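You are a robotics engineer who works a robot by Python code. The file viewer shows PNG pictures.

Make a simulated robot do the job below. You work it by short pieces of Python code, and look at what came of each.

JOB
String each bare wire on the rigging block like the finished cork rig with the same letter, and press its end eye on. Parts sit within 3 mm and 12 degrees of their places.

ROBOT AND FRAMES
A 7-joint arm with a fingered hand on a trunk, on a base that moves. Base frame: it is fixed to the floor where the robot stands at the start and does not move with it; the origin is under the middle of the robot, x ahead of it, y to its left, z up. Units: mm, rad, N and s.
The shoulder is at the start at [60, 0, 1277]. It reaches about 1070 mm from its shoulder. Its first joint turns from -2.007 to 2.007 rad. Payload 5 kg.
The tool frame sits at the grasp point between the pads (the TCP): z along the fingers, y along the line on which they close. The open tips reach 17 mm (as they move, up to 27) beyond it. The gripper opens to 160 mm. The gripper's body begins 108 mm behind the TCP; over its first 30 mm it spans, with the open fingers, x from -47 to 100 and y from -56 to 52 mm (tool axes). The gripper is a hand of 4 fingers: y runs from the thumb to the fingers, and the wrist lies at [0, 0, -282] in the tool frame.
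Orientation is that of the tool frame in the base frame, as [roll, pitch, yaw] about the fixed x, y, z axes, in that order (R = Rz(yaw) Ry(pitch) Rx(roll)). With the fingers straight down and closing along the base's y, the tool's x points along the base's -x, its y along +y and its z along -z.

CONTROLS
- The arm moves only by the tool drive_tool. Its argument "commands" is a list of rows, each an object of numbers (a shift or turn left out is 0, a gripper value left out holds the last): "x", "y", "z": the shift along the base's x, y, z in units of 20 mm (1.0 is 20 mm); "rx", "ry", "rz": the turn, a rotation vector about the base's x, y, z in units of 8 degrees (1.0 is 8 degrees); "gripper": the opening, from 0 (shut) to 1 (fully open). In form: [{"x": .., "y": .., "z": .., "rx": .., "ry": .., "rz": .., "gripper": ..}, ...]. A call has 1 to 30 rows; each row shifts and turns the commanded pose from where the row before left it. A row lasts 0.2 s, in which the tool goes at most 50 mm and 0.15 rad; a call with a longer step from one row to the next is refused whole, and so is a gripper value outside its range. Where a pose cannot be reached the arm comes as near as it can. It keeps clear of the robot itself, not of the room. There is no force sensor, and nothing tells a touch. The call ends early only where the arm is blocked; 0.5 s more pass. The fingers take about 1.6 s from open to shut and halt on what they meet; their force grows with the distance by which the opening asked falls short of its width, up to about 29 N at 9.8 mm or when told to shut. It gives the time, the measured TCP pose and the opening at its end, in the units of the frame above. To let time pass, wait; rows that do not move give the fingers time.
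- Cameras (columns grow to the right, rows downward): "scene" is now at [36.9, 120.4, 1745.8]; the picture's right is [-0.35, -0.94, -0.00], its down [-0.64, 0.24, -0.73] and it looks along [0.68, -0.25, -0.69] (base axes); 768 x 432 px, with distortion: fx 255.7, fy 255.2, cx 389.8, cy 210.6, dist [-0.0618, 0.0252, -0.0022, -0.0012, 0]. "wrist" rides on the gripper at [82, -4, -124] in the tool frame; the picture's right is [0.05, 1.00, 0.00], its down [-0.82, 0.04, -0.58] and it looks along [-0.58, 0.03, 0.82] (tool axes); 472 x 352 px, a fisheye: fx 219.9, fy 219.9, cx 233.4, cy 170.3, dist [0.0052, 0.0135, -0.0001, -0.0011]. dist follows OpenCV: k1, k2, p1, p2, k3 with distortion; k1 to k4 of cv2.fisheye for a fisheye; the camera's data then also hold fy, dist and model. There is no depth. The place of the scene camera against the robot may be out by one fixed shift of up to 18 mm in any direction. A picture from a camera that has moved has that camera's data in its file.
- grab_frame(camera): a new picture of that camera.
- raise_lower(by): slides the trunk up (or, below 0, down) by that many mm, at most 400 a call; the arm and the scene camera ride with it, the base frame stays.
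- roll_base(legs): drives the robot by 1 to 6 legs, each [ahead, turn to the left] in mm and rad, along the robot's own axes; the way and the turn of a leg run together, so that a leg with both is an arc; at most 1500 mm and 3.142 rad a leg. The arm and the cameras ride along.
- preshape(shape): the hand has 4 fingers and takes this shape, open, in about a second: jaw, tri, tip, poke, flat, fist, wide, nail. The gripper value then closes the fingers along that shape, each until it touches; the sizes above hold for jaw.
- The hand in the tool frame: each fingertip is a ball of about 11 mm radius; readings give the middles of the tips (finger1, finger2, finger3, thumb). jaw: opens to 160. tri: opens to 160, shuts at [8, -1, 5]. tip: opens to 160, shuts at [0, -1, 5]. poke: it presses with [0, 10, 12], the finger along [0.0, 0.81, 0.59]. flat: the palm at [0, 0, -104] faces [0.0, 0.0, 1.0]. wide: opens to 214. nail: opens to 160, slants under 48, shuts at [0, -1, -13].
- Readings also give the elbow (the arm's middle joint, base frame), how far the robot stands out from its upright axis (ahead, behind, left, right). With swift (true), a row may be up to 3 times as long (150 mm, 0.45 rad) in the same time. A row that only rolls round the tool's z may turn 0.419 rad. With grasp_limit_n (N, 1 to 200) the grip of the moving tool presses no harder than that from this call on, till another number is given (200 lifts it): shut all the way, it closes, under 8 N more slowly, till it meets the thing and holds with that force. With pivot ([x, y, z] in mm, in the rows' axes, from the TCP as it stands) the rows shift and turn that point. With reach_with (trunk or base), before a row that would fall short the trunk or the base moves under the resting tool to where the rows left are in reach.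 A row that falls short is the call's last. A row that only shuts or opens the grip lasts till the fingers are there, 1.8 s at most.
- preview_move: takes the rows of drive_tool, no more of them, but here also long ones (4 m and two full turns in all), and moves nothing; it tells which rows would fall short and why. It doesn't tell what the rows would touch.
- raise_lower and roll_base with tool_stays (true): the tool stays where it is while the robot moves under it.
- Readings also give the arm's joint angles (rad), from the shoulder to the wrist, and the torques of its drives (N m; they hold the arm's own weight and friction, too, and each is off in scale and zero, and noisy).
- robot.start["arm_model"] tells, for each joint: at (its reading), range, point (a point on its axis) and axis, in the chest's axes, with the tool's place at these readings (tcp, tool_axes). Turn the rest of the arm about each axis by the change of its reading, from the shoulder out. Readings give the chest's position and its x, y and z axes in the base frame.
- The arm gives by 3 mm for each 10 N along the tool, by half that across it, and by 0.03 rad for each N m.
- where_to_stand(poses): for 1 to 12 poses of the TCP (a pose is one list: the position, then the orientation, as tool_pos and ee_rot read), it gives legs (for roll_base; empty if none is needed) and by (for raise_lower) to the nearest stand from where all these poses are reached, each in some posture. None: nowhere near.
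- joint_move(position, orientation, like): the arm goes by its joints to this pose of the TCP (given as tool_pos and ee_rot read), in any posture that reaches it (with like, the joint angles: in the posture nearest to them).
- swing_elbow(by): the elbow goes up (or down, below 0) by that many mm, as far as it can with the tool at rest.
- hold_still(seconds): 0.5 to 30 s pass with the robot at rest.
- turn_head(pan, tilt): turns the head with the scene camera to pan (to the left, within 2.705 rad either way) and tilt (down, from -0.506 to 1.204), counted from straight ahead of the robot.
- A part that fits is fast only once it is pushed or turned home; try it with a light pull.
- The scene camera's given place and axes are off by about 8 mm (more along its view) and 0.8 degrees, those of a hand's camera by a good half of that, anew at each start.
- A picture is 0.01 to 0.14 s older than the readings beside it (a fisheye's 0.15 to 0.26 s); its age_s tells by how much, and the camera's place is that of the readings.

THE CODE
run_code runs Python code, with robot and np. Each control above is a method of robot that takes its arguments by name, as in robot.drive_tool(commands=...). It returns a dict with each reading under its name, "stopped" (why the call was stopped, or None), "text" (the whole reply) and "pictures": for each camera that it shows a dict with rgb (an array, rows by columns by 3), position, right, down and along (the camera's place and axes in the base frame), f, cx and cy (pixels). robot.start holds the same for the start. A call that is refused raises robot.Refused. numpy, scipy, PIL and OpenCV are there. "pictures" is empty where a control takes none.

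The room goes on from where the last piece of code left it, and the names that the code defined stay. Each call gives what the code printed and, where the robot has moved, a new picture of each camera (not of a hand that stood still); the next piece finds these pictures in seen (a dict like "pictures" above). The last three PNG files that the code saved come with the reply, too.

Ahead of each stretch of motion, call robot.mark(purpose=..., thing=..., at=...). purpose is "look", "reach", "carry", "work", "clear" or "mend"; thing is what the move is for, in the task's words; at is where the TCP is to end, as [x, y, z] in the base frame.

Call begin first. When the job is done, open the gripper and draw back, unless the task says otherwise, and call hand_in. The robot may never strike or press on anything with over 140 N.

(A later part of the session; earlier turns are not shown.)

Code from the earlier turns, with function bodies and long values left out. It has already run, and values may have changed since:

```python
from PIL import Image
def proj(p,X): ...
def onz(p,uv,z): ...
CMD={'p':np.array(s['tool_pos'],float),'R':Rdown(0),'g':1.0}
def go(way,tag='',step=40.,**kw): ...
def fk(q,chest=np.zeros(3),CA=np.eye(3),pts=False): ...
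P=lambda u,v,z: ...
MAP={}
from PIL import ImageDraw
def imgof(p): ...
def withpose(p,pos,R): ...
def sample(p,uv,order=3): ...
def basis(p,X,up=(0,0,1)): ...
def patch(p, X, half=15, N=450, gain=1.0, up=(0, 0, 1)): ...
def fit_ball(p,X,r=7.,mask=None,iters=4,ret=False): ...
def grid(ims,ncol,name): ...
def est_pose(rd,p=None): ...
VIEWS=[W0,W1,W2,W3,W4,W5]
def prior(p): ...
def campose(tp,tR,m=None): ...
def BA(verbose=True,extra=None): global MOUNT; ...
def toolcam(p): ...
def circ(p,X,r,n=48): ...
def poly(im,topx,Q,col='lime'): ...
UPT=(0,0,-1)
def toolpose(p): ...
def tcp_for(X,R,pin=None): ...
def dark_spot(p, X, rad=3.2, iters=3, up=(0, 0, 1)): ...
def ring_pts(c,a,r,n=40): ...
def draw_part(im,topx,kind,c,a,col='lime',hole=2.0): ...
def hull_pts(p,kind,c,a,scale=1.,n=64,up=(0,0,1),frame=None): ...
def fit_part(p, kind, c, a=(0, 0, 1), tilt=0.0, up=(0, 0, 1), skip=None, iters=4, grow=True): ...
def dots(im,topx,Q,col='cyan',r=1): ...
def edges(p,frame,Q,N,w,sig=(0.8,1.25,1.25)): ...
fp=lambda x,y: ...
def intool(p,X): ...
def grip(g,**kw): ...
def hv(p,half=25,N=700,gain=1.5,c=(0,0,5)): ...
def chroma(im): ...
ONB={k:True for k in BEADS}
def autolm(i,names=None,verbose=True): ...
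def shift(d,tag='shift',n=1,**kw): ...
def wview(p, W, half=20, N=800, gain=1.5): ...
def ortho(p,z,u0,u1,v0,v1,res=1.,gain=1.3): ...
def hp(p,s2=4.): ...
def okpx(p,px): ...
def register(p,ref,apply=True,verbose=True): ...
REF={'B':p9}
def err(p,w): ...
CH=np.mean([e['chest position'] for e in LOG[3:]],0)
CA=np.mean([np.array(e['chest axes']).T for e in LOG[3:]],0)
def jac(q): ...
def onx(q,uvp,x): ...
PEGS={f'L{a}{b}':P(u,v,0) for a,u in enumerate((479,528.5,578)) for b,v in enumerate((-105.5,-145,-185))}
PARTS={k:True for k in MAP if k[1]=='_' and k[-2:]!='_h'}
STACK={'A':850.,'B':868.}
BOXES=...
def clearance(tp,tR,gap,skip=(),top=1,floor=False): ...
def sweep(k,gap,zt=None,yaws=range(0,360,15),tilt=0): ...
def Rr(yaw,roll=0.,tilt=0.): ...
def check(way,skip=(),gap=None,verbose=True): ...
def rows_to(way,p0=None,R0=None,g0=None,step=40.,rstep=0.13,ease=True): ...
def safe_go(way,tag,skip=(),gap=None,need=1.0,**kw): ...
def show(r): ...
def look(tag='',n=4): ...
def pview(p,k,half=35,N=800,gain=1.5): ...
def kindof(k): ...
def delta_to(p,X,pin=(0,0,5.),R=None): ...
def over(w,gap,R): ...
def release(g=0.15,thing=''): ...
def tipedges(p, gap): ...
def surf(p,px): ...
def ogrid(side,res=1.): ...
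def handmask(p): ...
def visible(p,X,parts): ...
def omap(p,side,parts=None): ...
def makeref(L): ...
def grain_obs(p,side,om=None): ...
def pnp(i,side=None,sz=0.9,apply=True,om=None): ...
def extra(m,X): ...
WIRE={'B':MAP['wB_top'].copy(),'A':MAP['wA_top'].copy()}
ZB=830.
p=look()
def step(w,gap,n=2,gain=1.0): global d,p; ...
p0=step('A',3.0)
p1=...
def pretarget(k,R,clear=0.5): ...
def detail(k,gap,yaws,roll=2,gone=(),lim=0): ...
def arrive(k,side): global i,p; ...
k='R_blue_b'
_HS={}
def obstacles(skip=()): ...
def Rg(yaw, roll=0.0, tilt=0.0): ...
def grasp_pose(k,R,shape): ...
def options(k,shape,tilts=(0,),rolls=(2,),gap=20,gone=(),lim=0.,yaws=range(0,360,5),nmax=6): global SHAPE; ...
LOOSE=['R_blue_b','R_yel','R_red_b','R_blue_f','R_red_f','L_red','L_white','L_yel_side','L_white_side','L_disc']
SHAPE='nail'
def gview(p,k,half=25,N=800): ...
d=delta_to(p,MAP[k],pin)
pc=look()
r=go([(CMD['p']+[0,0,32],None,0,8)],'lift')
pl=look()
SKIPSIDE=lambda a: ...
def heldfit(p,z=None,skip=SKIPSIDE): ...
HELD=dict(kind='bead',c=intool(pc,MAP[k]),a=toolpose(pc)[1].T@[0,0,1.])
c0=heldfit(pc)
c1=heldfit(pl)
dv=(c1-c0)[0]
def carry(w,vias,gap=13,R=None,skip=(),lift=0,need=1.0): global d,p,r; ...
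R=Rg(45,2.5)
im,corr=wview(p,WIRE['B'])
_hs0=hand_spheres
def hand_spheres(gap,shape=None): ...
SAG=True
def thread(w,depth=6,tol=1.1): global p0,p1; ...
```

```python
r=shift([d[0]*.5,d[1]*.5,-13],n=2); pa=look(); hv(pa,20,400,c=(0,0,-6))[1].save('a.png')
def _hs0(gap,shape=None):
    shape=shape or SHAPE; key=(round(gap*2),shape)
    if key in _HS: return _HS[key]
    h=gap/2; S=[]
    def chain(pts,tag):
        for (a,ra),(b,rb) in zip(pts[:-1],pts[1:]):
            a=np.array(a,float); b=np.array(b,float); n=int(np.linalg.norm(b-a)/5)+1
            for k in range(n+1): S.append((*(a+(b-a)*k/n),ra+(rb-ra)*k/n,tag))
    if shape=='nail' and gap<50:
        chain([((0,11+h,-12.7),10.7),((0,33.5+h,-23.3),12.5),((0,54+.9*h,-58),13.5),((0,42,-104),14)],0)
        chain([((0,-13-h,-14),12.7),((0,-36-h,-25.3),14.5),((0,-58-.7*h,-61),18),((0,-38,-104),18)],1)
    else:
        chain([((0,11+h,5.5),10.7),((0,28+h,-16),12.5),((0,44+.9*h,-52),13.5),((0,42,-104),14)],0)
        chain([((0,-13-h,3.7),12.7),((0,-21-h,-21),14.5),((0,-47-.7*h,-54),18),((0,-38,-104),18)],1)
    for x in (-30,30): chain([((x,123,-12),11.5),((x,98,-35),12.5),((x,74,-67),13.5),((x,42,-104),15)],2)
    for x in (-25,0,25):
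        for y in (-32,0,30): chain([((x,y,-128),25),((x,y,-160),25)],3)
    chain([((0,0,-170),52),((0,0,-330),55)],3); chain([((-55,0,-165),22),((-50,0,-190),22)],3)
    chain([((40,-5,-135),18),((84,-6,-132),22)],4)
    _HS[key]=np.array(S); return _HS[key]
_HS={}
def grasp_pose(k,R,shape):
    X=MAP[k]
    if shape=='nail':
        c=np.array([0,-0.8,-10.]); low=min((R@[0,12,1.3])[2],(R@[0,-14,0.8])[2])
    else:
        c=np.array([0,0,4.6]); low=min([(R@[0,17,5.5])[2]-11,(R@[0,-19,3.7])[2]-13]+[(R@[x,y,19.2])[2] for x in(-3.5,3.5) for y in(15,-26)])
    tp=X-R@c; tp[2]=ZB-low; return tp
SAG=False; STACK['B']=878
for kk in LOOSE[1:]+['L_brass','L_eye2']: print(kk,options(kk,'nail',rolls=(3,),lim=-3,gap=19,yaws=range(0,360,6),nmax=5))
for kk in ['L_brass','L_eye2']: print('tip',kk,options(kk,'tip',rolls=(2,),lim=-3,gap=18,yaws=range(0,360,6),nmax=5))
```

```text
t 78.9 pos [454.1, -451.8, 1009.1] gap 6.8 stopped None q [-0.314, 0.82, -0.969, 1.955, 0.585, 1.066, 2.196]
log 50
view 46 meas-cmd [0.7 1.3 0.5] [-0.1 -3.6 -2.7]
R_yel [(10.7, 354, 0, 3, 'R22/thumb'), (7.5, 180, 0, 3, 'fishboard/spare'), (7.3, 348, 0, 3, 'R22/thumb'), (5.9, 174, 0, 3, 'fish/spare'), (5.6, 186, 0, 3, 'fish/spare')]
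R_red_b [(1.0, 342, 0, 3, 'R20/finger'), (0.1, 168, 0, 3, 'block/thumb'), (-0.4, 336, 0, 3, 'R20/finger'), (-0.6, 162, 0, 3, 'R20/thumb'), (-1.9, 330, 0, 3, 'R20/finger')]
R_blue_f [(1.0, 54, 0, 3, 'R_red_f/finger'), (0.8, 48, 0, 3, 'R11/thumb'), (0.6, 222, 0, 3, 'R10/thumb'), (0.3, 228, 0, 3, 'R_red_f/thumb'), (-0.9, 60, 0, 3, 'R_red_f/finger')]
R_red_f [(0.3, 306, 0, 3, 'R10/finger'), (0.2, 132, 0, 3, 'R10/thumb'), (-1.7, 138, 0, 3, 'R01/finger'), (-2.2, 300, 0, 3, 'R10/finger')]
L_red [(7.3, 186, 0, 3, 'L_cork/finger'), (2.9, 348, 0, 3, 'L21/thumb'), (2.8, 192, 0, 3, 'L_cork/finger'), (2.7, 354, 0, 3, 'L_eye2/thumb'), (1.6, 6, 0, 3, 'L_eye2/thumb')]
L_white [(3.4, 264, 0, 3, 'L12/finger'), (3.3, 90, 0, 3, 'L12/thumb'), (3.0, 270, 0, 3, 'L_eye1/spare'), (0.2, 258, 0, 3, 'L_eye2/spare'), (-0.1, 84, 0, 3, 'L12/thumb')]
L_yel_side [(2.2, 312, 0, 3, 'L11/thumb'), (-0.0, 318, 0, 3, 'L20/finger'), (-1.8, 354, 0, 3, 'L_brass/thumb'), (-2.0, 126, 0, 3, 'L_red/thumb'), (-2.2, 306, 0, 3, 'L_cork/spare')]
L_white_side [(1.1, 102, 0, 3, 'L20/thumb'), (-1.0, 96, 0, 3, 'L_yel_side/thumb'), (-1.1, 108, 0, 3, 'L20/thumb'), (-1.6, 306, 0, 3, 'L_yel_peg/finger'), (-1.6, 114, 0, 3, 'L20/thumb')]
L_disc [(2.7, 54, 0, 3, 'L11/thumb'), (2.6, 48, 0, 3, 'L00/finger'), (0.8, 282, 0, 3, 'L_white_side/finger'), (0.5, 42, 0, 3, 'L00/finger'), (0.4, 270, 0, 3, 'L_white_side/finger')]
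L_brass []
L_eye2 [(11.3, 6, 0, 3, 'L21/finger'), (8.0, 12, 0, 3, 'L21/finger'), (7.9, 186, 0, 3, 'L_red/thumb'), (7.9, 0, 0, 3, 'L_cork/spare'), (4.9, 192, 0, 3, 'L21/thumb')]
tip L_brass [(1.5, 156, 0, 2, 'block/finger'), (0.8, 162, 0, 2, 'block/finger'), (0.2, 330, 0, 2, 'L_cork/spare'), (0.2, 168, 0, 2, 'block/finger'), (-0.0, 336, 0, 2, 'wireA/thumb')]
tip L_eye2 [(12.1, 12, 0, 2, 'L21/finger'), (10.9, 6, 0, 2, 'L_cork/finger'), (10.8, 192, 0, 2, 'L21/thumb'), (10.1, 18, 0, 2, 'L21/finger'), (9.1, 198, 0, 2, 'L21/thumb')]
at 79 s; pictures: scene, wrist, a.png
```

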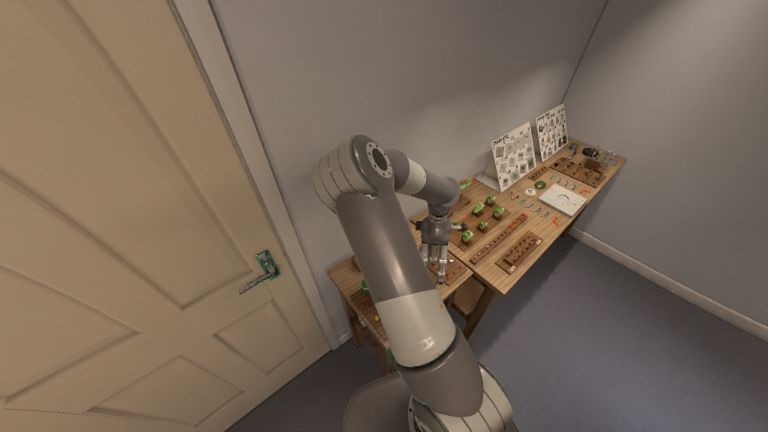

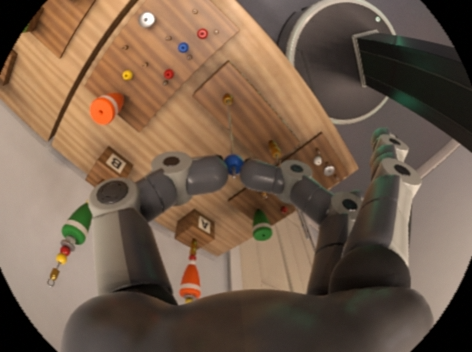

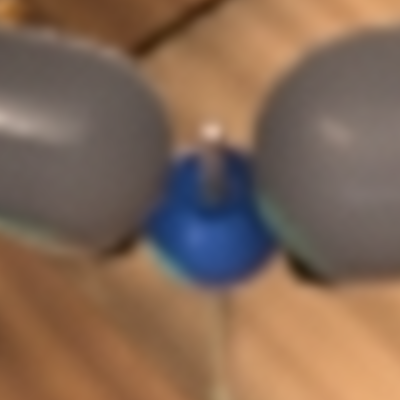

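```python
release(0.14,'blue bead on wire B')
for kk in ['R_red_b','R_red_f']: print(kk,options(kk,'nail',tilts=(-10,-5,0,5,10),rolls=(3,5),lim=0,gap=19,yaws=list(range(-30,10,3))+list(range(120,190,3)),nmax=8))
ims=[]
for i in (18,32,37,38,42):
    pp=VIEWS[i]; X=(MAP['R_red_b']+PEGS['R20']+[0,0,836])/2; im,topx,_=patch(pp,X,22,360,1.6); draw_part(im,topx,'bead',MAP['R_red_b'],[0,0,1])
    Y=PEGS['R20']+[0,0,ZB+8]; poly(im,topx,ring_pts(Y,[0,0,1],3),'cyan'); dots(im,topx,[Y+[0,0,6],Y-[0,0,8]],'cyan'); ims.append(im)
for i in (5,32,37,38,9):
    pp=VIEWS[i]; im,topx,_=patch(pp,P(560,-396,840),30,360,1.6); poly(im,topx,[P(530,-396,847),P(566,-396,847),P(566,-370,847),P(566,-396,847),P(566,-396,824),P(530,-396,824)]); ims.append(im)
grid(ims,5,'a.png')
```

```text
t 80.3 pos [453.7, -451.4, 1009.1] gap 22.7 stopped None q [-0.314, 0.82, -0.969, 1.957, 0.585, 1.066, 2.196]
[-0.1, 21.6, -12.0] [0.6, -23.4, -13.8]
R_red_b [(1.4, -15, -10, 5, 'R20/finger'), (1.3, -18, 5, 5, 'R20/finger'), (1.2, -6, -10, 5, 'block/spare'), (1.2, -9, -10, 5, 'block/spare'), (1.2, -12, -10, 5, 'block/spare'), (1.1, -18, 0, 5, 'R20/finger'), (1.0, -18, 0, 3, 'R20/finger'), (0.9, -18, -5, 5, 'R20/finger')]
R_red_f [(1.6, 132, -10, 3, 'R10/thumb'), (1.4, 132, -10, 5, 'R10/thumb'), (1.3, 135, -10, 5, 'R01/finger'), (1.1, 6, 10, 5, 'R01/thumb'), (0.9, 135, -5, 5, 'R01/finger'), (0.9, 132, -5, 3, 'R10/thumb'), (0.7, 132, -5, 5, 'R10/thumb'), (0.7, 9, 10, 5, 'R00/finger')]
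at 80 s; pictures: scene, wrist, a.png
```

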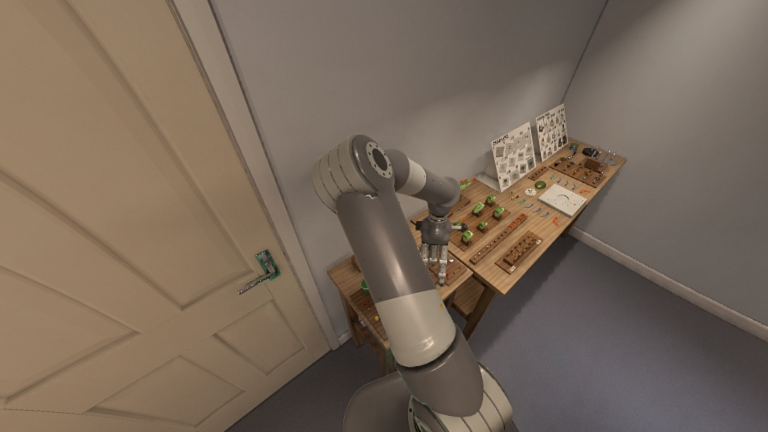

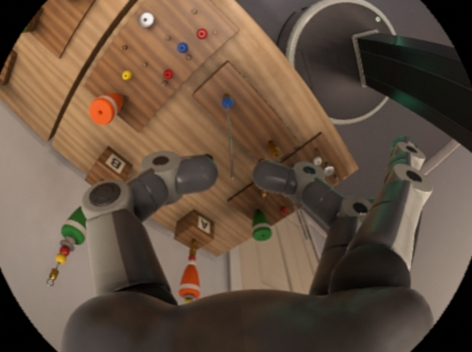

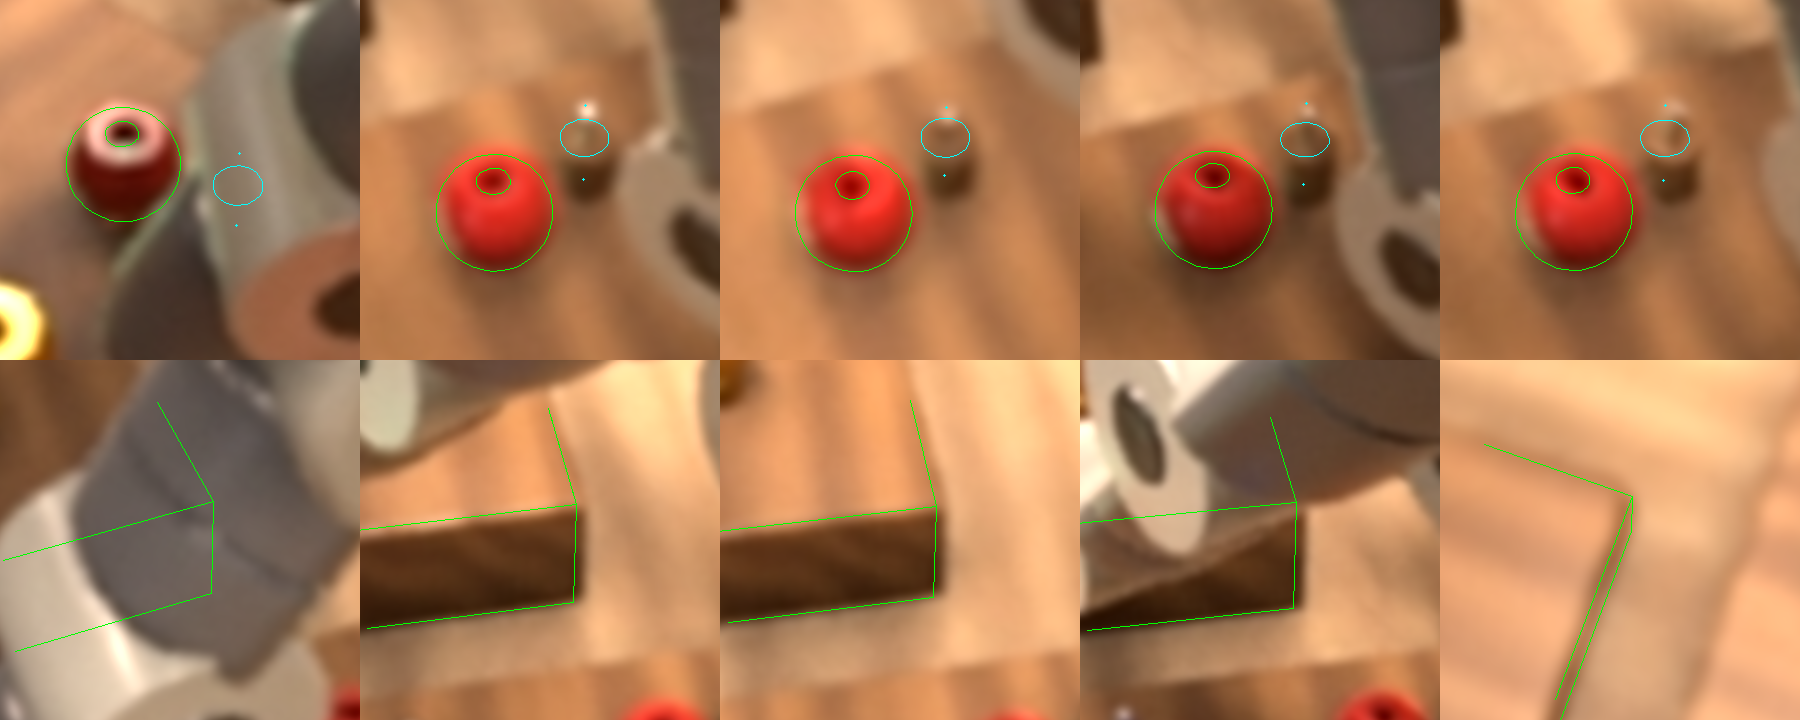

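```python
BOXES['block']=(496,567.5,-396,-227,800,846)
def prepose(k,R,shape,dx=0.):
    tp=grasp_pose(k,R,shape)-R@[dx,0,0]; return tp,R.T@(MAP[k]-tp)
k='R_red_b'; MAP[k][2]=835.9; R=Rg(-18,3); tp,pin=prepose(k,R,'nail',-0.6); print(pin,tp)
robot.mark(purpose='reach',thing='red bead for wire A',at=list(tp))
OFF=np.array([0.,0.2,2.2]); c0=CMD['p'].copy(); t=tp-OFF
way=[(c0+[0,0,38],None,0.14,20),(P(560,-420,1052),Rg(5,3),0.13),(t+P(2,-4,185),R,0.125),(t+[0,0,50],R,0.125,45),(t+[0,0,21],R,0.125,15)]
r=safe_go(way,'pre '+k,skip=[k]); arrive(k,'R'); d=delta_to(p,MAP[k],pin); print(r['fingertips'])
pview(p,k,45,800)[0].save('a.png')
```

```text
[-0.6   -1.092 -4.432] [ 477.167 -538.246  831.532]
clear [(8.7, 'wireB', 'thumb'), (24.5, 'wireB', 'finger'), (37.6, 'wireB', 'spare'), (14.1, 'wireB', 'spare'), (14.1, 'wireB', 'spare')]
t 84.0 pos [477.3, -538.9, 850.7] gap 20.9 stopped None q [-0.222, 1.484, -1.136, 1.602, 1.101, 1.405, 2.962]
log 52
view 47 meas-cmd [0.1 0.2 0.1] [0.7 0.5 0. ]
47 pnp n 4 45 true-cmd [-0.56 -0.82  1.3 ] sdz 0.19 rms 0.39 0.19
fit [ 571.1 -439.8  835.9] shift [ 0.6 -0.1  0. ] g -0.16 q 0.20 n 64
part in tool [-1.23 -0.79 15.71] move [  1.2   0.9 -20.1]
[[30.0, 125.0, -15.2], [-0.3, 21.1, -12.3], [-30.1, 124.9, -14.9], [-0.1, -23.0, -14.5]]
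at 84 s; pictures: scene, wrist, a.png
```

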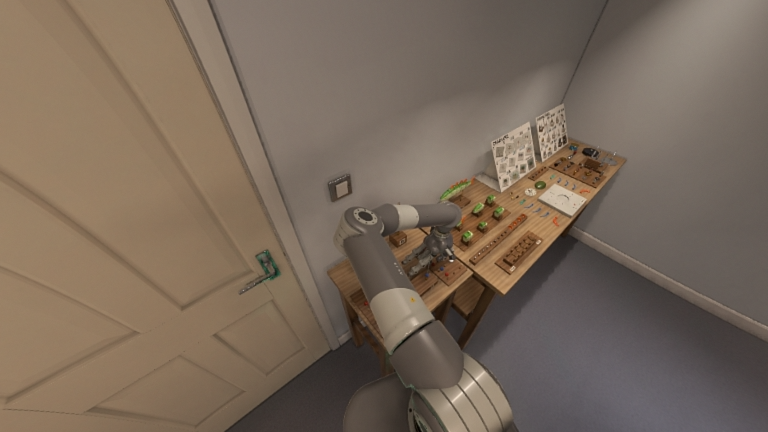

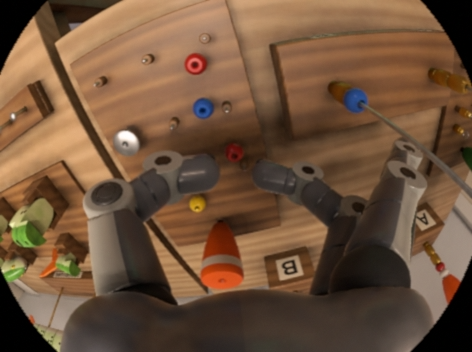

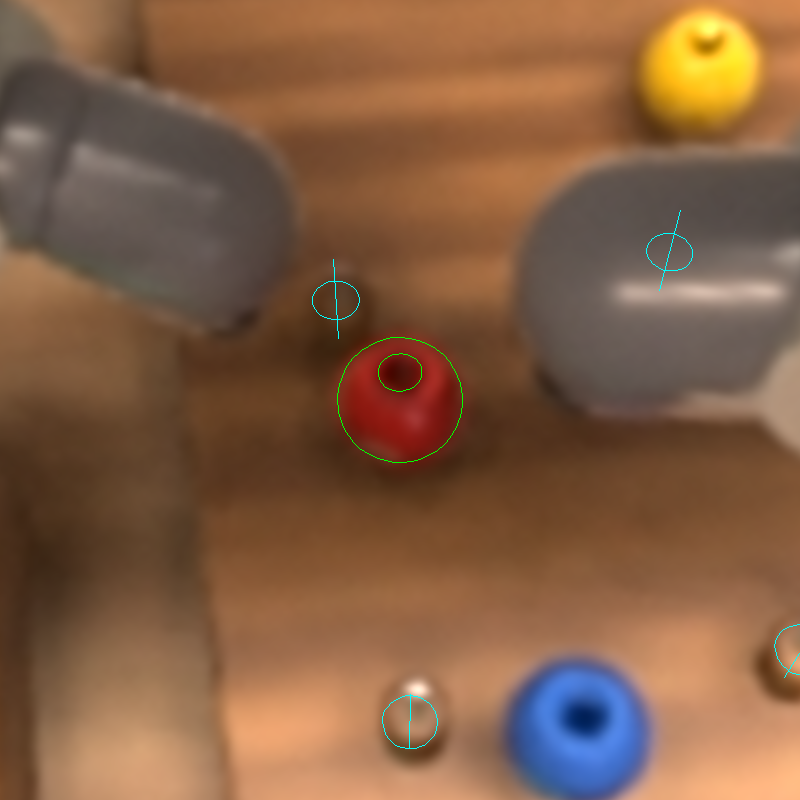

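```python
def padmid(p,gap):
    q=toolcam(p); out=[]
    for sgn,rr,z in (((1,10.5,-12.7),(-1,12.6,-14)) if SHAPE=='nail' else ((1,10.5,5),(-1,12.6,3.5))):
        c=np.array([0,sgn*(rr+gap/2),z],float); ang=np.radians(np.linspace(-25,25,15))
        for it in range(3):
            fr=basis(q,c,UPT); d_,D,e1,e2=fr; sg=np.sign(e1@[0,-sgn,0]); N=np.c_[sg*np.cos(ang),np.sin(ang)]
            e,con=edges(q,fr,N*rr,N,3.0); w=np.clip(con,1e-3,30); o=np.argsort(e); m=e[o][np.searchsorted(np.cumsum(w[o]),w.sum()/2)]
            c=c+[0,-sgn*m,0]
        out.append(c[1]-sgn*rr)
    print('pads',np.round(out,2),'mid %.2f'%np.mean(out)); return np.mean(out)
def state(): print('tcp',toolpose(p)[0].round(1),'tq',r['joint torques'][1:5],'tips',r['fingertips'][1],r['fingertips'][3])
state(); mid=padmid(p,21)
r=shift(d+[0,0,0.7],n=3); arrive(k,'R'); mid=padmid(p,21); d=delta_to(p,MAP[k],pin); state()
gview(p,k,30,600)[0].save('a.png')
```

```text
tcp [ 476.6 -539.3  851.6] tq [-33.87, -11.84, -1.47, 0.5] tips [-0.3, 21.1, -12.3] [-0.1, -23.0, -14.5]
pads [ 10.84 -10.25] mid 0.29
t 85.1 pos [476.6, -538.1, 833.2] gap 20.9 stopped None q [-0.223, 1.496, -1.129, 1.6, 1.119, 1.395, 2.964]
log 53
view 48 meas-cmd [-0.8  0.4  1.5] [-0.5 -1.4 -1.1]
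48 pnp n 3 45 true-cmd [-0.23  0.07  3.58] sdz 0.17 rms 0.38 0.21
fit [ 571.5 -440.2  835.9] shift [ 0.3 -0.4  0. ] g 0.18 q 0.22 n 61
pads [  9.91 -10.11] mid -0.10
part in tool [-1.22 -2.4  -1.51] move [ 0.01 -1.32 -2.99]
tcp [ 478.1 -537.5  834.5] tq [-33.06, -10.88, -1.43, 0.49] tips [-0.3, 21.1, -12.3] [-0.1, -23.0, -14.5]
centre px [324. 316.]
at 85 s; pictures: scene, wrist, a.png
```

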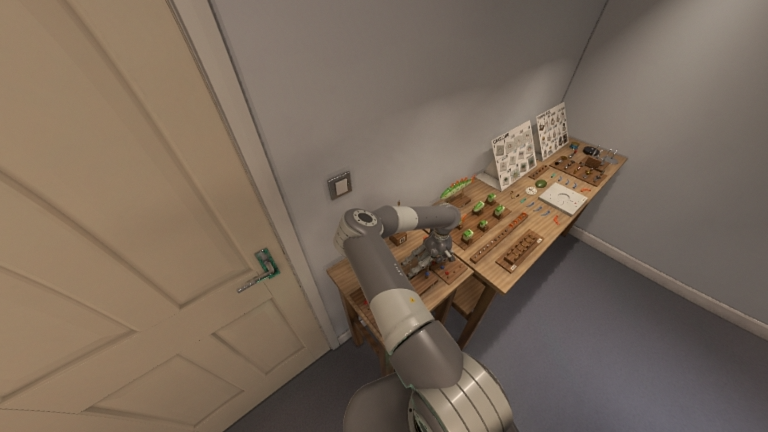

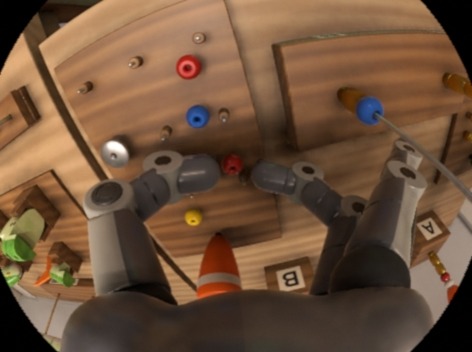

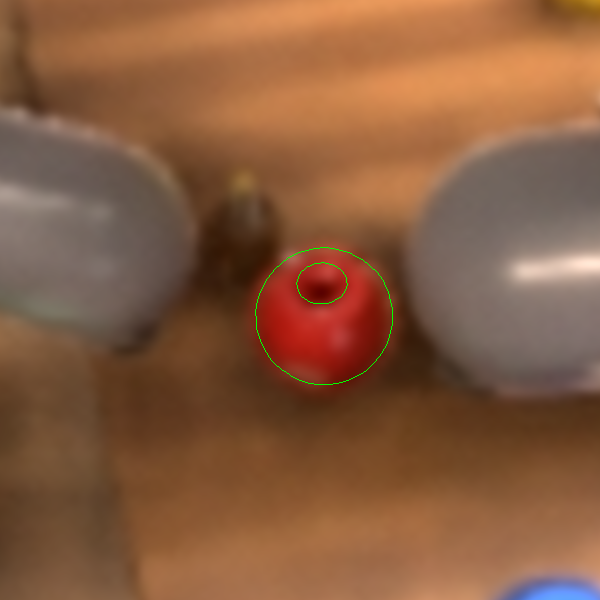

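```python
r=shift(d+[0,0,-0.3],n=1); arrive(k,'R'); mid=padmid(p,21); d=delta_to(p,MAP[k],pin); state(); ppre=p
def closeon(lim=5):
    global r,pc
    r=grip(0.0,grasp_limit_n=lim); pc=look(); pnp(len(VIEWS)-1,k[0],sz=2); print('tcp',toolpose(pc)[0].round(1),r['joint torques'][1:5])
if np.hypot(d[0],d[1])<1.1 and d[2]>-1.0:
    closeon(); grid([gview(ppre,k,22,600)[0],gview(pc,k,22,600)[0]],2,'a.png')
```

```text
t 85.8 pos [478.1, -537.5, 828.7] gap 20.9 stopped None q [-0.222, 1.503, -1.126, 1.593, 1.124, 1.391, 2.967]
log 54
view 49 meas-cmd [-0.1  2.   1.4] [ 0.1 -0.1 -0.2]
49 pnp n 4 46 true-cmd [-0.17  1.12  2.28] sdz 0.17 rms 0.25 0.19
fit [ 571.4 -439.8  835.9] shift [-0.   0.3  0. ] g -0.06 q 0.22 n 50
pads [ 9.95 -8.78] mid 0.59
part in tool [-0.85 -1.67 -6.07] move [-0.09 -0.7   1.61]
tcp [ 478.2 -537.7  829.9] tq [-33.44, -11.29, -2.09, 0.51] tips [-0.3, 21.1, -12.3] [-0.1, -23.0, -14.5]
t 87.1 pos [478.4, -537.6, 828.7] gap 8.6 stopped None q [-0.222, 1.503, -1.126, 1.592, 1.124, 1.391, 2.969]
[-0.2, 13.9, -12.1] [0.1, -17.9, -14.1]
view 50 meas-cmd [0.2 1.9 1.4] [ 0.1 -0.3 -0.8]
50 pnp n 0 44 true-cmd [-0.11  1.09  2.3 ] sdz 0.18 rms None 0.2
tcp [ 478.3 -537.8  829.9] [-33.48, -11.4, -1.81, 0.16]
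centre px [324. 291.]
centre px [323. 292.]
at 87 s; pictures: scene, wrist, a.png
```

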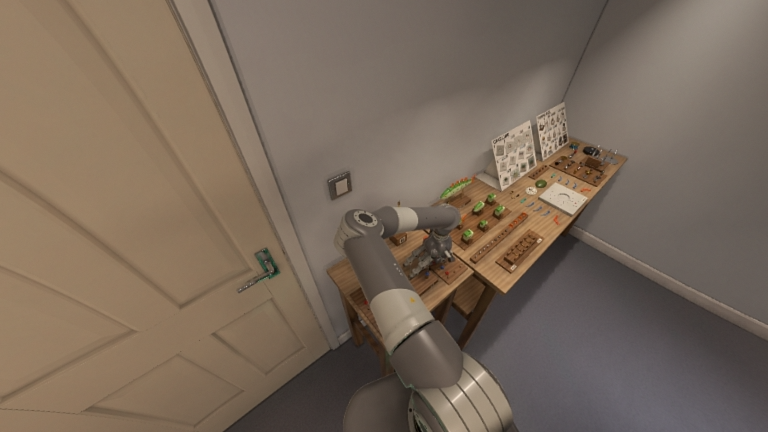

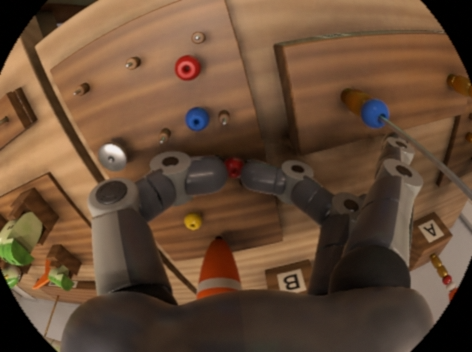

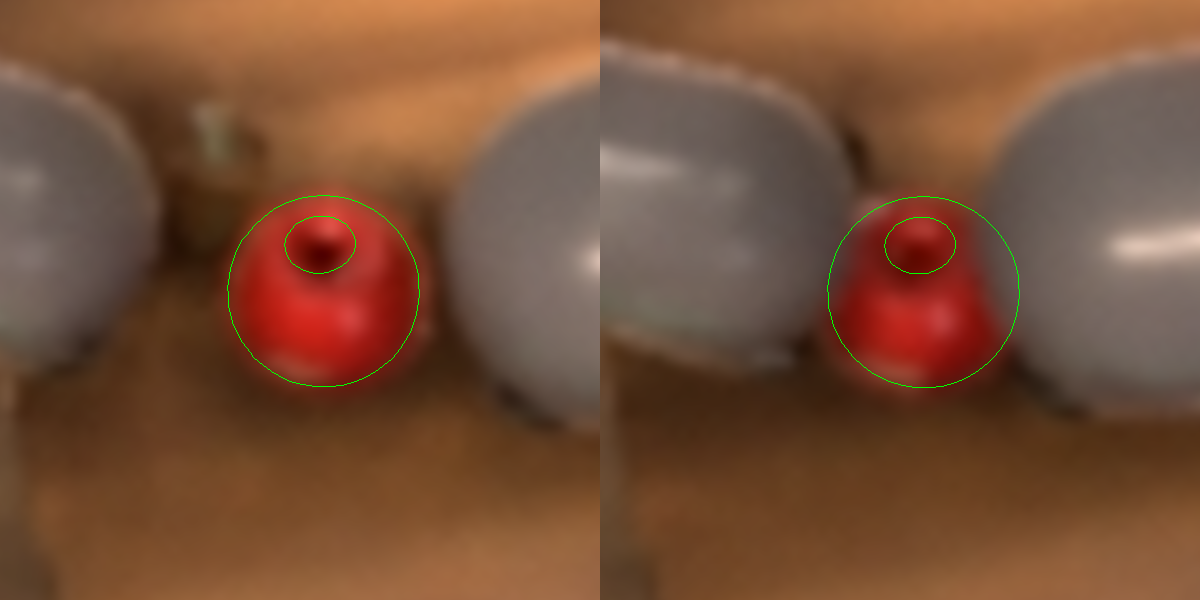

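```python
def takeup(w,thing,h=32):
    global r,pl,HELD,SAG
    SAG=True; PARTS[k]=False; ONB[k]=False
    robot.mark(purpose='carry',thing=thing,at=list(WIRE[w]+[0,0,15]))
    HELD=dict(kind=kindof(k),c=intool(pc,MAP[k]),a=toolpose(pc)[1].T@[0,0,1.]); print(HELD)
    r=go([(CMD['p']+[0,0,h],None,0,8)],'lift'); pl=look()
    if HELD['kind']=='bead':
        c0=heldfit(pc); HELD['c']=c0; c1=heldfit(pl); dv=(c1-c0)[0]; HELD['c']=heldfit(pl,c0[2]+dv/0.62*0.8)
takeup('A','red bead onto wire A')
if r['finger_gap']>4.5:
    R=Rg(20,3)
    carry('A',[(CMD['p']+P(6,-10,110),None,0,42),(P(574,-445,1062),Rg(-12,3),0,42),(P(550,-330,1064),Rg(12,3),0,42)],R=R)
    heldfit(p); im,corr=wview(p,WIRE['A']); im.save('a.png')
```

```text
{'kind': 'bead', 'c': array([-0.786, -1.666, -6.052]), 'a': array([-0.001,  0.051, -0.999])}
t 88.4 pos [478.3, -538.4, 858.9] gap 6.0 stopped None q [-0.232, 1.449, -1.15, 1.621, 1.068, 1.419, 2.96]
log 56
view 51 meas-cmd [ 0.   1.4 -0. ] [-0.2  0.1 -1.1]
held fit [-0.71 -0.92 -6.05] g -0.04 q 0.19 n 26
held fit [ 1.35 -1.28 -6.05] g 0.01 q 0.14 n 34
held fit [-0.42 -1.16 -3.4 ] g 0.01 q 0.14 n 34
clear [(9.8, 'block', 'spare'), (23.8, 'wireB', 'spare'), (29.7, 'wireA', 'spare'), (31.4, 'wireA', 'finger'), (19.3, 'wireA', 'thumb')]
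t 91.3 pos [471.1, -354.4, 1042.7] gap 5.9 stopped None q [-0.768, 1.005, -1.381, 2.145, 0.742, 1.401, 2.426]
log 57
view 52 meas-cmd [0.9 1.  0. ] [ 2.2 -1.5 -2.3]
reg n 9672 corr 0.99 true-cmd [1.626 0.166 1.279] [ 0.002 -0.003 -0.004]
wire-bore [ -1.629   0.031 -12.078] tool [ 1.64 -0.35 12.07] axis [-0.002 -0.003  1.   ]
held fit [-0.85 -1.83 -3.4 ] g 0.07 q 0.18 n 30
gap 12.08 goal px [400. 502.]
at 91 s; pictures: scene, wrist, a.png
```

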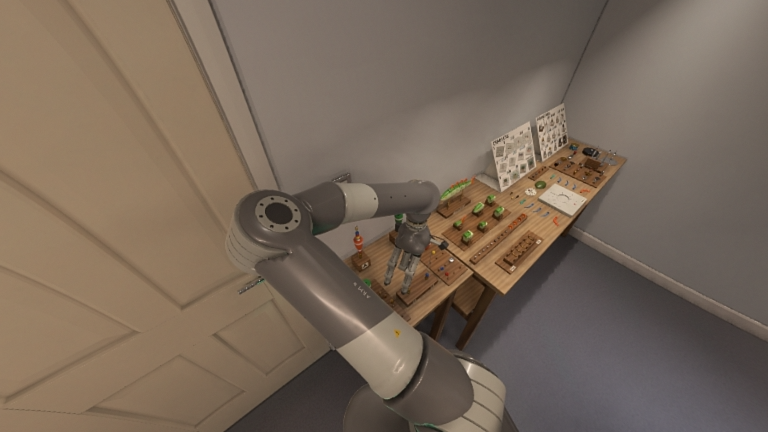

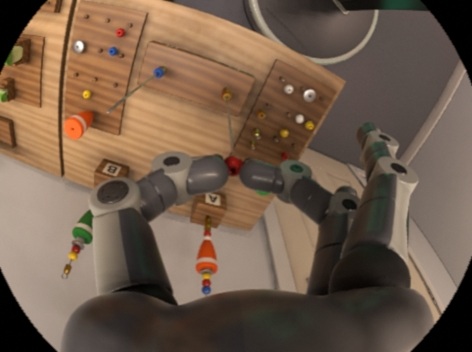

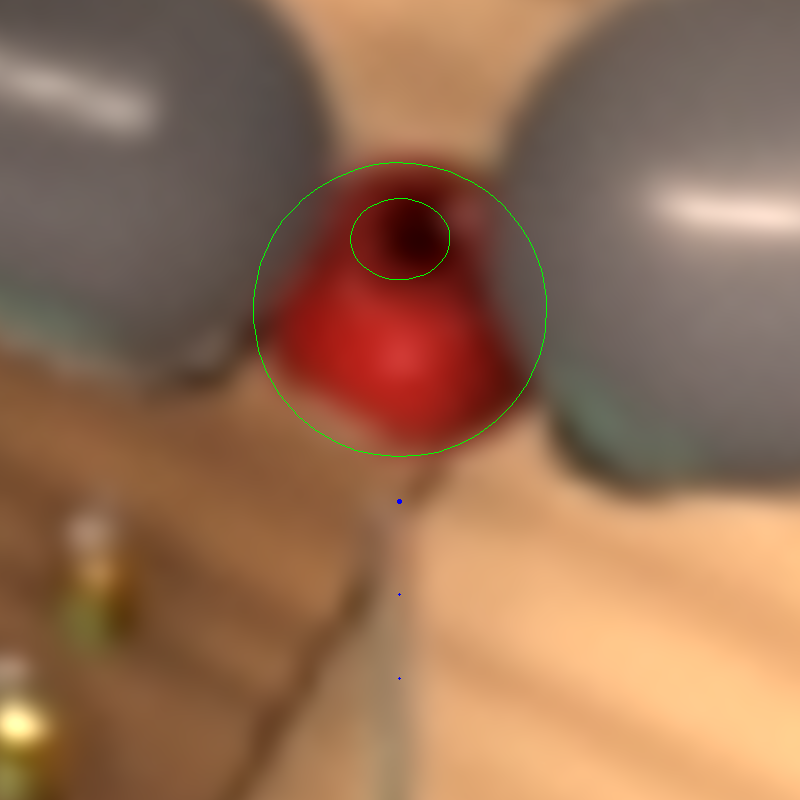

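```python
def wireline(p,w,z0=8,z1=70):
    W=WIRE[w]; d_,D,e1,e2=basis(p,W); t=np.linspace(-4,4,33); zs=np.arange(z0,z1,1.)
    X=W-zs[:,None,None]*np.array([0,0,1.])+t[None,:,None]*e1; c=sample(p,proj(p,X.reshape(-1,3))).reshape(len(zs),len(t),3)
    return t,c
ims=[]
for pp in (REF['A'],VIEWS[28],p):
    t_,c=wireline(pp,'A',-6,110); im=Image.fromarray(np.clip(c*1.4,0,255).astype(np.uint8)).resize((264,580),Image.BICUBIC); ch=chroma(im)
    for i_ in (im,ch): ImageDraw.Draw(i_).line([(132,0),(132,20)],fill='blue'); ImageDraw.Draw(i_).line([(132,560),(132,580)],fill='blue')
    ims+=[im,ch]
grid(ims,6,'a.png')
```

```text
at 91 s; pictures: a.png
```

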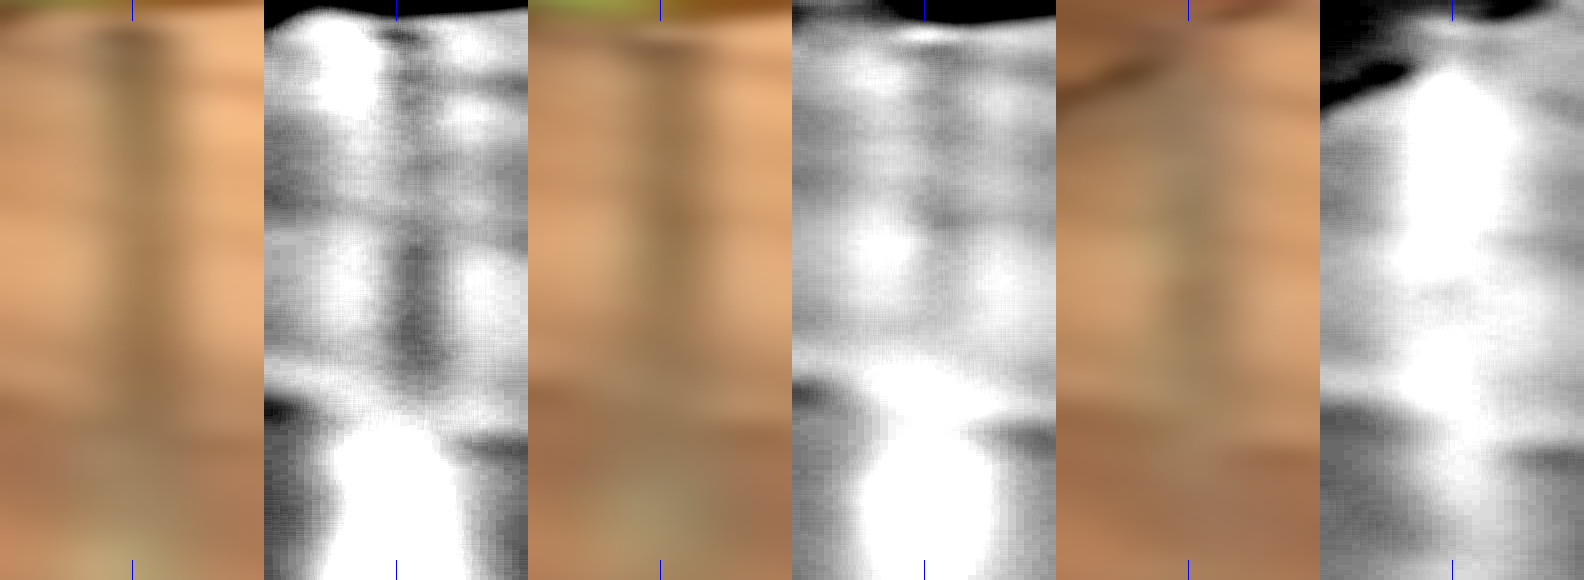

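```python
HELD['c']=HELD['c']+[-0.15,0,0]; d=err(p,'A'); thread('A')
```

```text
wire-bore [ -1.777   0.006 -12.078] tool [ 1.79 -0.35 12.07] axis [-0.002 -0.003  1.   ]
t 92.0 pos [469.3, -353.7, 1033.0] gap 5.9 stopped None q [-0.757, 1.016, -1.363, 2.154, 0.768, 1.388, 2.416]
log 58
view 53 meas-cmd [ 0.8  1.8 -0.8] [ 3.2 -2.7 -3.7]
reg n 9486 corr 0.99 true-cmd [ 0.87  -0.041  2.372] [ 0.003 -0.003 -0.004]
wire-bore [ 0.757  0.205 -4.092] tool [-0.77 -0.15  4.09] axis [-0.001 -0.004  1.   ]
t 93.0 pos [467.7, -354.8, 1025.0] gap 8.3 stopped None q [-0.749, 1.028, -1.351, 2.155, 0.787, 1.377, 2.409]
log 59
view 54 meas-cmd [-1.7  0.3  3.3] [ 0.1 -2.4 -2.7]
reg n 9317 corr 0.98 true-cmd [-1.256 -0.33   4.558] [ 0.    -0.003 -0.004]
wire-bore [2.126 0.295 3.81 ] tool [-2.16  0.14 -3.8 ] axis [-0.002 -0.001  1.   ]
gap 4.09 goal px [250. 263.]
gap -3.81 goal px [250. 209.]
at 93 s; pictures: scene, wrist, a.png
```

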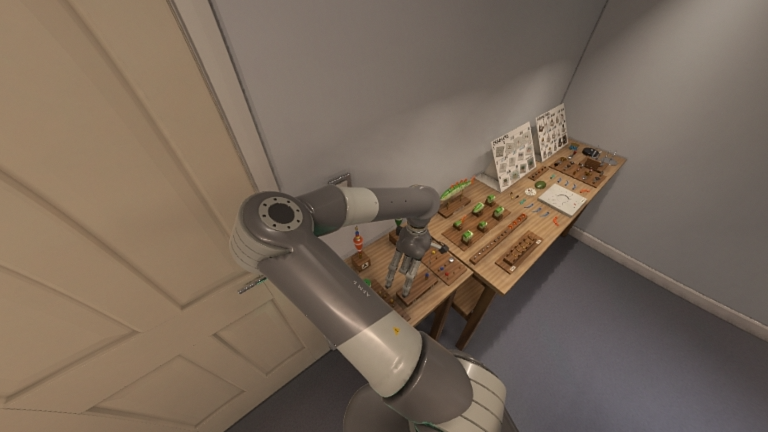

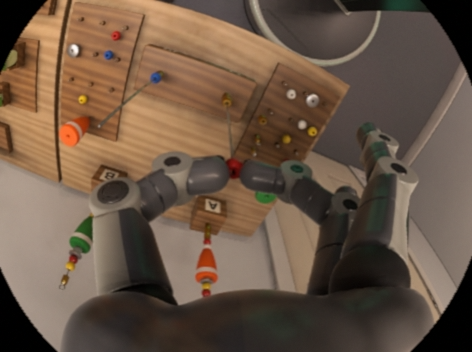

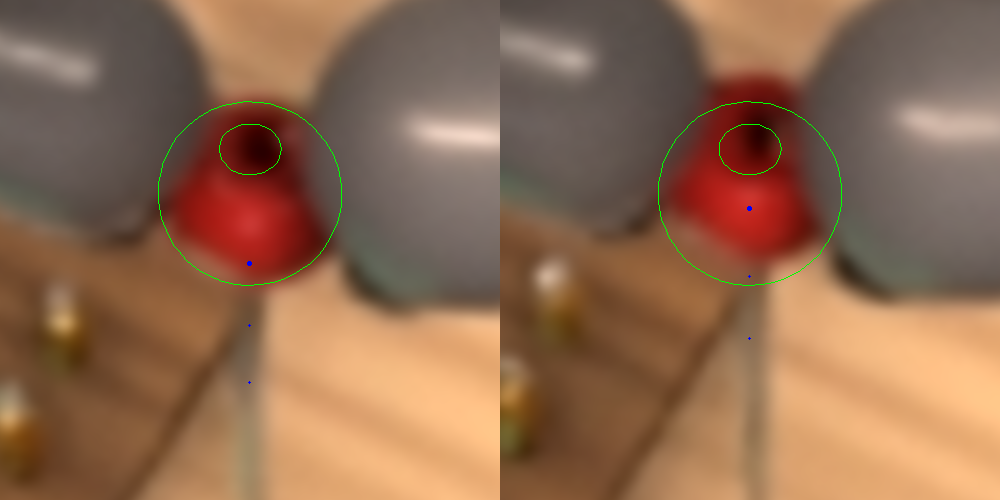

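```python
robot.mark(purpose='mend',thing='red bead onto wire A',at=list(CMD['p']))
pm=p; print(r['joint torques'],VIEWS[53]['read']['joint torques'])
r=shift([0,0,19],n=3); p=look(); register(p,REF['A']); d=err(p,'A'); heldfit(p)
grid([wview(pp,WIRE['A'],16,640)[0] for pp in (VIEWS[52],p)],2,'a.png')
```

```text
[0.63, -23.82, -10.15, -4.45, 0.37, -0.01, 0.17] [-0.36, -24.06, -10.55, -4.23, 0.34, -0.16, 0.17]
t 93.9 pos [470.5, -354.7, 1042.6] gap 6.1 stopped None q [-0.768, 1.005, -1.382, 2.149, 0.745, 1.398, 2.423]
log 60
view 55 meas-cmd [0.7 1.4 0.3] [ 2.  -2.7 -2.5]
reg n 9651 corr 0.99 true-cmd [ 0.62   0.835 -2.258] [ 0.001 -0.003 -0.004]
wire-bore [ 0.249 -0.873 -8.372] tool [-0.08 -1.35  8.31] axis [-0.002 -0.002  1.   ]
held fit [-1.11 -1.59 -3.4 ] g 0.14 q 0.09 n 29
gap 12.08 goal px [320. 422.]
gap 8.37 goal px [320. 385.]
at 94 s; pictures: scene, wrist, a.png
```

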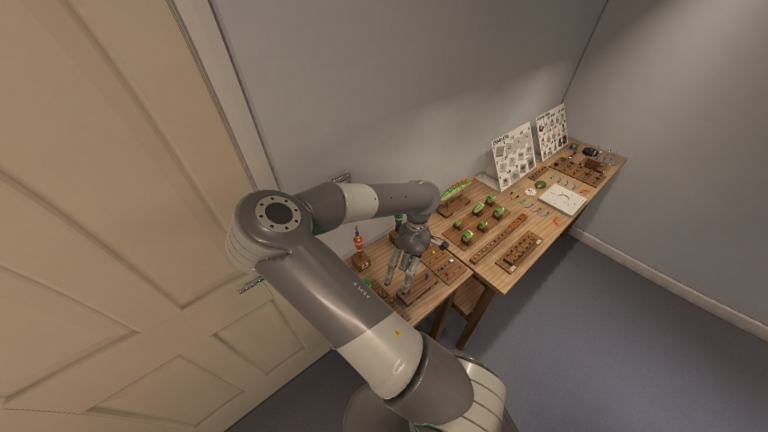

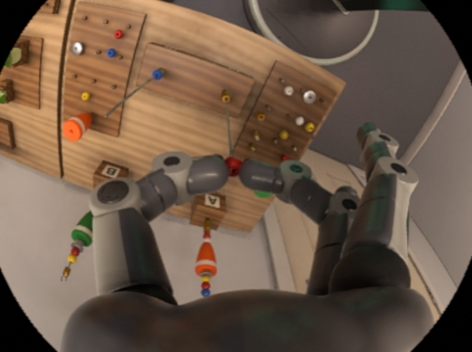

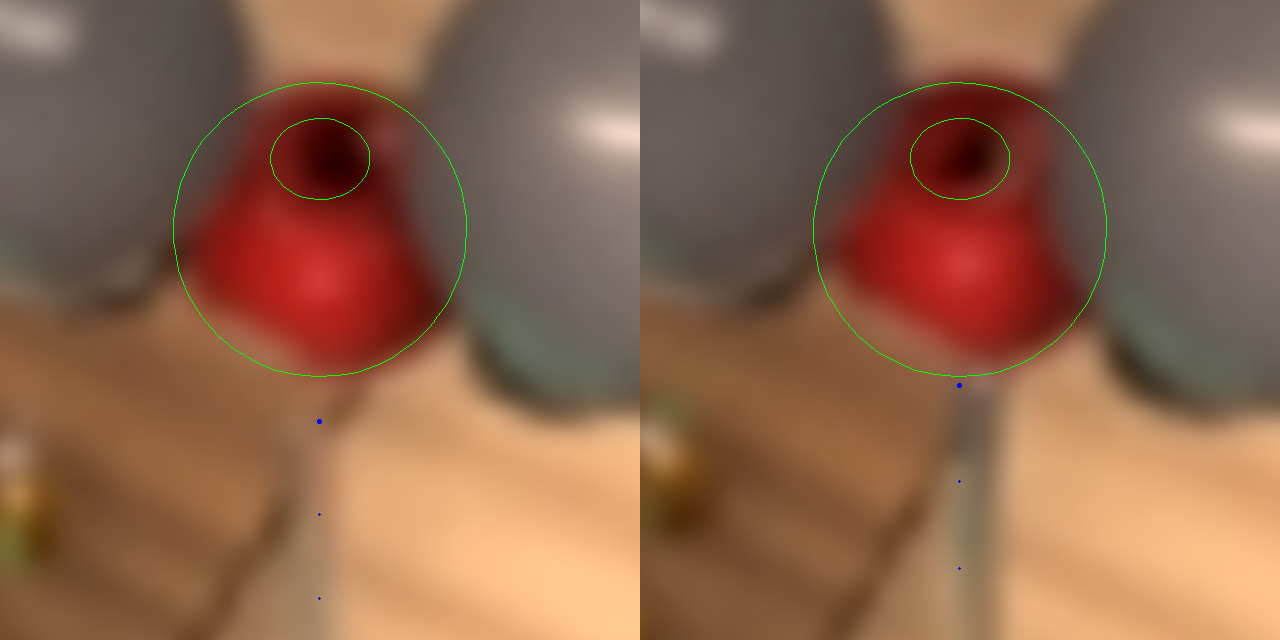

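```python
for i in list(range(19,23))+list(range(28,32))+list(range(43,47))+list(range(52,56)):
    v=VIEWS[i]; q_=v['read']['joint angles']; pf,Rf=fk(q_,np.array(v['read']['chest position']),CA); pf,Rf=fk(q_,CH,CA); tp,tR=toolpose(v)
    print(i,'cmd',v['cmd'][0].round(1),'fk',(pf-v['cmd'][0]).round(1),'rd',(v['read']['tool_pos']-v['cmd'][0]).round(1),'true',(tp-v['cmd'][0]).round(1),np.round(np.array(q_)*1e3).astype(int),v['read']['joint torques'][:4])
J=jac(r['joint angles']); print(J[:3].round(0)); print((np.linalg.pinv(J)[:,:3]*1e3).round(2).T)
```

```text
19 cmd [ 471.  -356.8 1051.8] fk [ 0.5 -1.  -0.1] rd [-0.4  0.8 -0.4] true [-0.  -0.2  2.3] [ -726   733 -1215  2178   634  1063  2704] [-0.59, -20.71, -6.82, -5.95]
20 cmd [ 471.  -357.  1042.2] fk [-0.8 -0.7 -0.6] rd [-0.3  1.2 -0.8] true [-0.6  0.4 -1.2] [ -709   749 -1192  2182   661  1047  2690] [-0.65, -22.31, -7.46, -4.8]
21 cmd [ 471.5 -357.7 1034.2] fk [-0.4 -1.3  0.8] rd [-0.   0.1  1.2] true [0.1 0.3 0.5] [ -695   761 -1175  2180   682  1037  2681] [1.04, -21.05, -7.4, -4.69]
22 cmd [ 471.1 -357.6 1015.2] fk [ 0.7 -1.5  0.3] rd [ 0.2  0.9 -0.6] true [0.2 0.2 0. ] [ -663   792 -1129  2183   744  1005  2656] [-0.4, -23.57, -8.08, -4.22]
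28 cmd [ 471.1 -356.6 1058.6] fk [ 0.7 -2.2  2.9] rd [-0.4 -1.9  1. ] true [-0.1 -0.5  2.1] [ -749   742 -1255  2169   616  1105  2690] [-0.04, -22.0, -8.12, -5.67]
29 cmd [ 471.9 -356.3 1048.2] fk [ 1.3 -0.2  1.6] rd [0.8 1.3 0.2] true [ 0.4 -0.1  2. ] [ -737   759 -1229  2175   651  1086  2679] [-1.13, -22.17, -7.62, -5.24]
30 cmd [ 471.5 -356.7 1039.4] fk [ 0.9 -0.4  1.9] rd [1.2 1.3 1.4] true [0.1 0.5 3. ] [ -714   759 -1197  2178   667  1058  2683] [-0.26, -22.03, -7.8, -5.34]
31 cmd [ 471.6 -357.  1021.4] fk [ 1.  -2.2  2.2] rd [ 0.5 -0.4  1.4] true [0.3 0.1 1.7] [ -681   789 -1155  2178   721  1030  2658] [0.48, -23.02, -8.24, -4.93]
43 cmd [ 453.9 -453.4 1042.6] fk [ 1.6 -1.4  1.9] rd [1.2 0.1 0.1] true [ 0.5 -0.   1.3] [ -347   770 -1018  1944   503  1126  2220] [0.38, -26.14, -7.45, -5.9]
44 cmd [ 453.6 -453.3 1032.9] fk [ 1.9 -1.   1.9] rd [1.4 0.5 0.9] true [1.2 0.2 2.5] [ -339   785 -1004  1948   527  1108  2215] [-0.51, -27.8, -7.49, -6.16]
45 cmd [ 452.9 -453.5 1022.7] fk [ 2.2 -1.5  2.4] rd [ 2.2  0.9 -0.2] true [1.1 0.7 2.6] [-326  799 -988 1951  553 1089 2206] [-0.32, -27.37, -8.1, -5.27]
46 cmd [ 453.  -453.8 1009.7] fk [ 1.5 -0.7  2.2] rd [ 1.1  2.  -0.6] true [0.5 0.7 1.5] [-314  820 -969 1955  585 1066 2196] [0.28, -27.32, -8.16, -4.56]
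52 cmd [ 470.5 -355.9 1042.2] fk [ 2.  -0.5  3.2] rd [0.6 1.5 0.5] true [1.6 0.2 1.3] [ -768  1005 -1381  2145   742  1401  2426] [0.63, -23.82, -10.15, -4.45]
53 cmd [ 468.7 -355.9 1033.2] fk [1.  0.1 2.7] rd [ 0.6  2.2 -0.2] true [ 0.9 -0.   2.4] [ -757  1016 -1363  2154   768  1388  2416] [-0.36, -24.06, -10.55, -4.23]
54 cmd [ 469.5 -355.7 1023.1] fk [-0.8 -1.9  6.1] rd [-1.8  0.9  1.9] true [-1.3 -0.3  4.6] [ -749  1028 -1351  2155   787  1377  2409] [-0.69, -20.81, -7.79, -4.25]
55 cmd [ 469.5 -355.7 1042.1] fk [ 1.6 -1.   3. ] rd [1.  1.  0.5] true [ 0.6  0.8 -2.3] [ -768  1005 -1382  2149   745  1398  2423] [0.01, -22.68, -9.72, -4.66]
[[-298. -225.  107. -429.  258.  128.    0.]
 [-305.  -62.  353.  218.  -40.  207.    0.]
 [   0. -215. -311. -152.   -4.   10.    0.]]
[[-0.37  0.81  0.53 -2.15 -0.15  1.04  1.95]
 [-3.   -0.31 -0.88  2.19  0.47 -0.41  0.73]
 [-0.96 -1.49 -1.95 -0.34 -2.79  1.29  0.7 ]]
at 94 s; pictures: none, as the robot has not moved
```

```python
HELD['c']=np.array([-0.75,-1.45,-4.0]); HELD['a']=np.array([0,-0.005,-1.])
def step(w,gap,n=2,gain=1.0):
    global p,d,r
    q0=np.array(r['joint torques']); r=shift([d[0]*gain,d[1]*gain,d[2]+gap],n=n); p=look(); register(p,REF[w]); d=err(p,w)
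    J=jac(r['joint angles'])[:3,:4]/1e3; F=np.linalg.solve(J@J.T+0.02*np.diag([1,1,0]),J@(np.array(r['joint torques'])-q0)[:4]); print('push change %.1f N'%(-F[2])); return p
d=err(p,'A'); p0=step('A',1.0,n=2)
wview(p0,WIRE['A'],16,640)[0].save('a.png')
```

```text
wire-bore [ 0.066 -0.916 -8.971] tool [ 0.11 -1.39  8.91] axis [ 0.007 -0.058  0.998]
t 94.8 pos [469.7, -355.7, 1033.8] gap 6.0 stopped None q [-0.757, 1.016, -1.367, 2.15, 0.764, 1.391, 2.417]
log 61
view 56 meas-cmd [-0.1  1.2 -0.5] [ 3.1 -1.8 -3.1]
reg n 9493 corr 0.99 true-cmd [0.902 1.037 1.488] [ 0.003 -0.003 -0.004]
wire-bore [-0.283 -0.204 -4.744] tool [ 0.33 -0.41  4.73] axis [ 0.006 -0.06   0.998]
push change -3.0 N
gap 4.74 goal px [313. 347.]
at 95 s; pictures: scene, wrist, a.png
```

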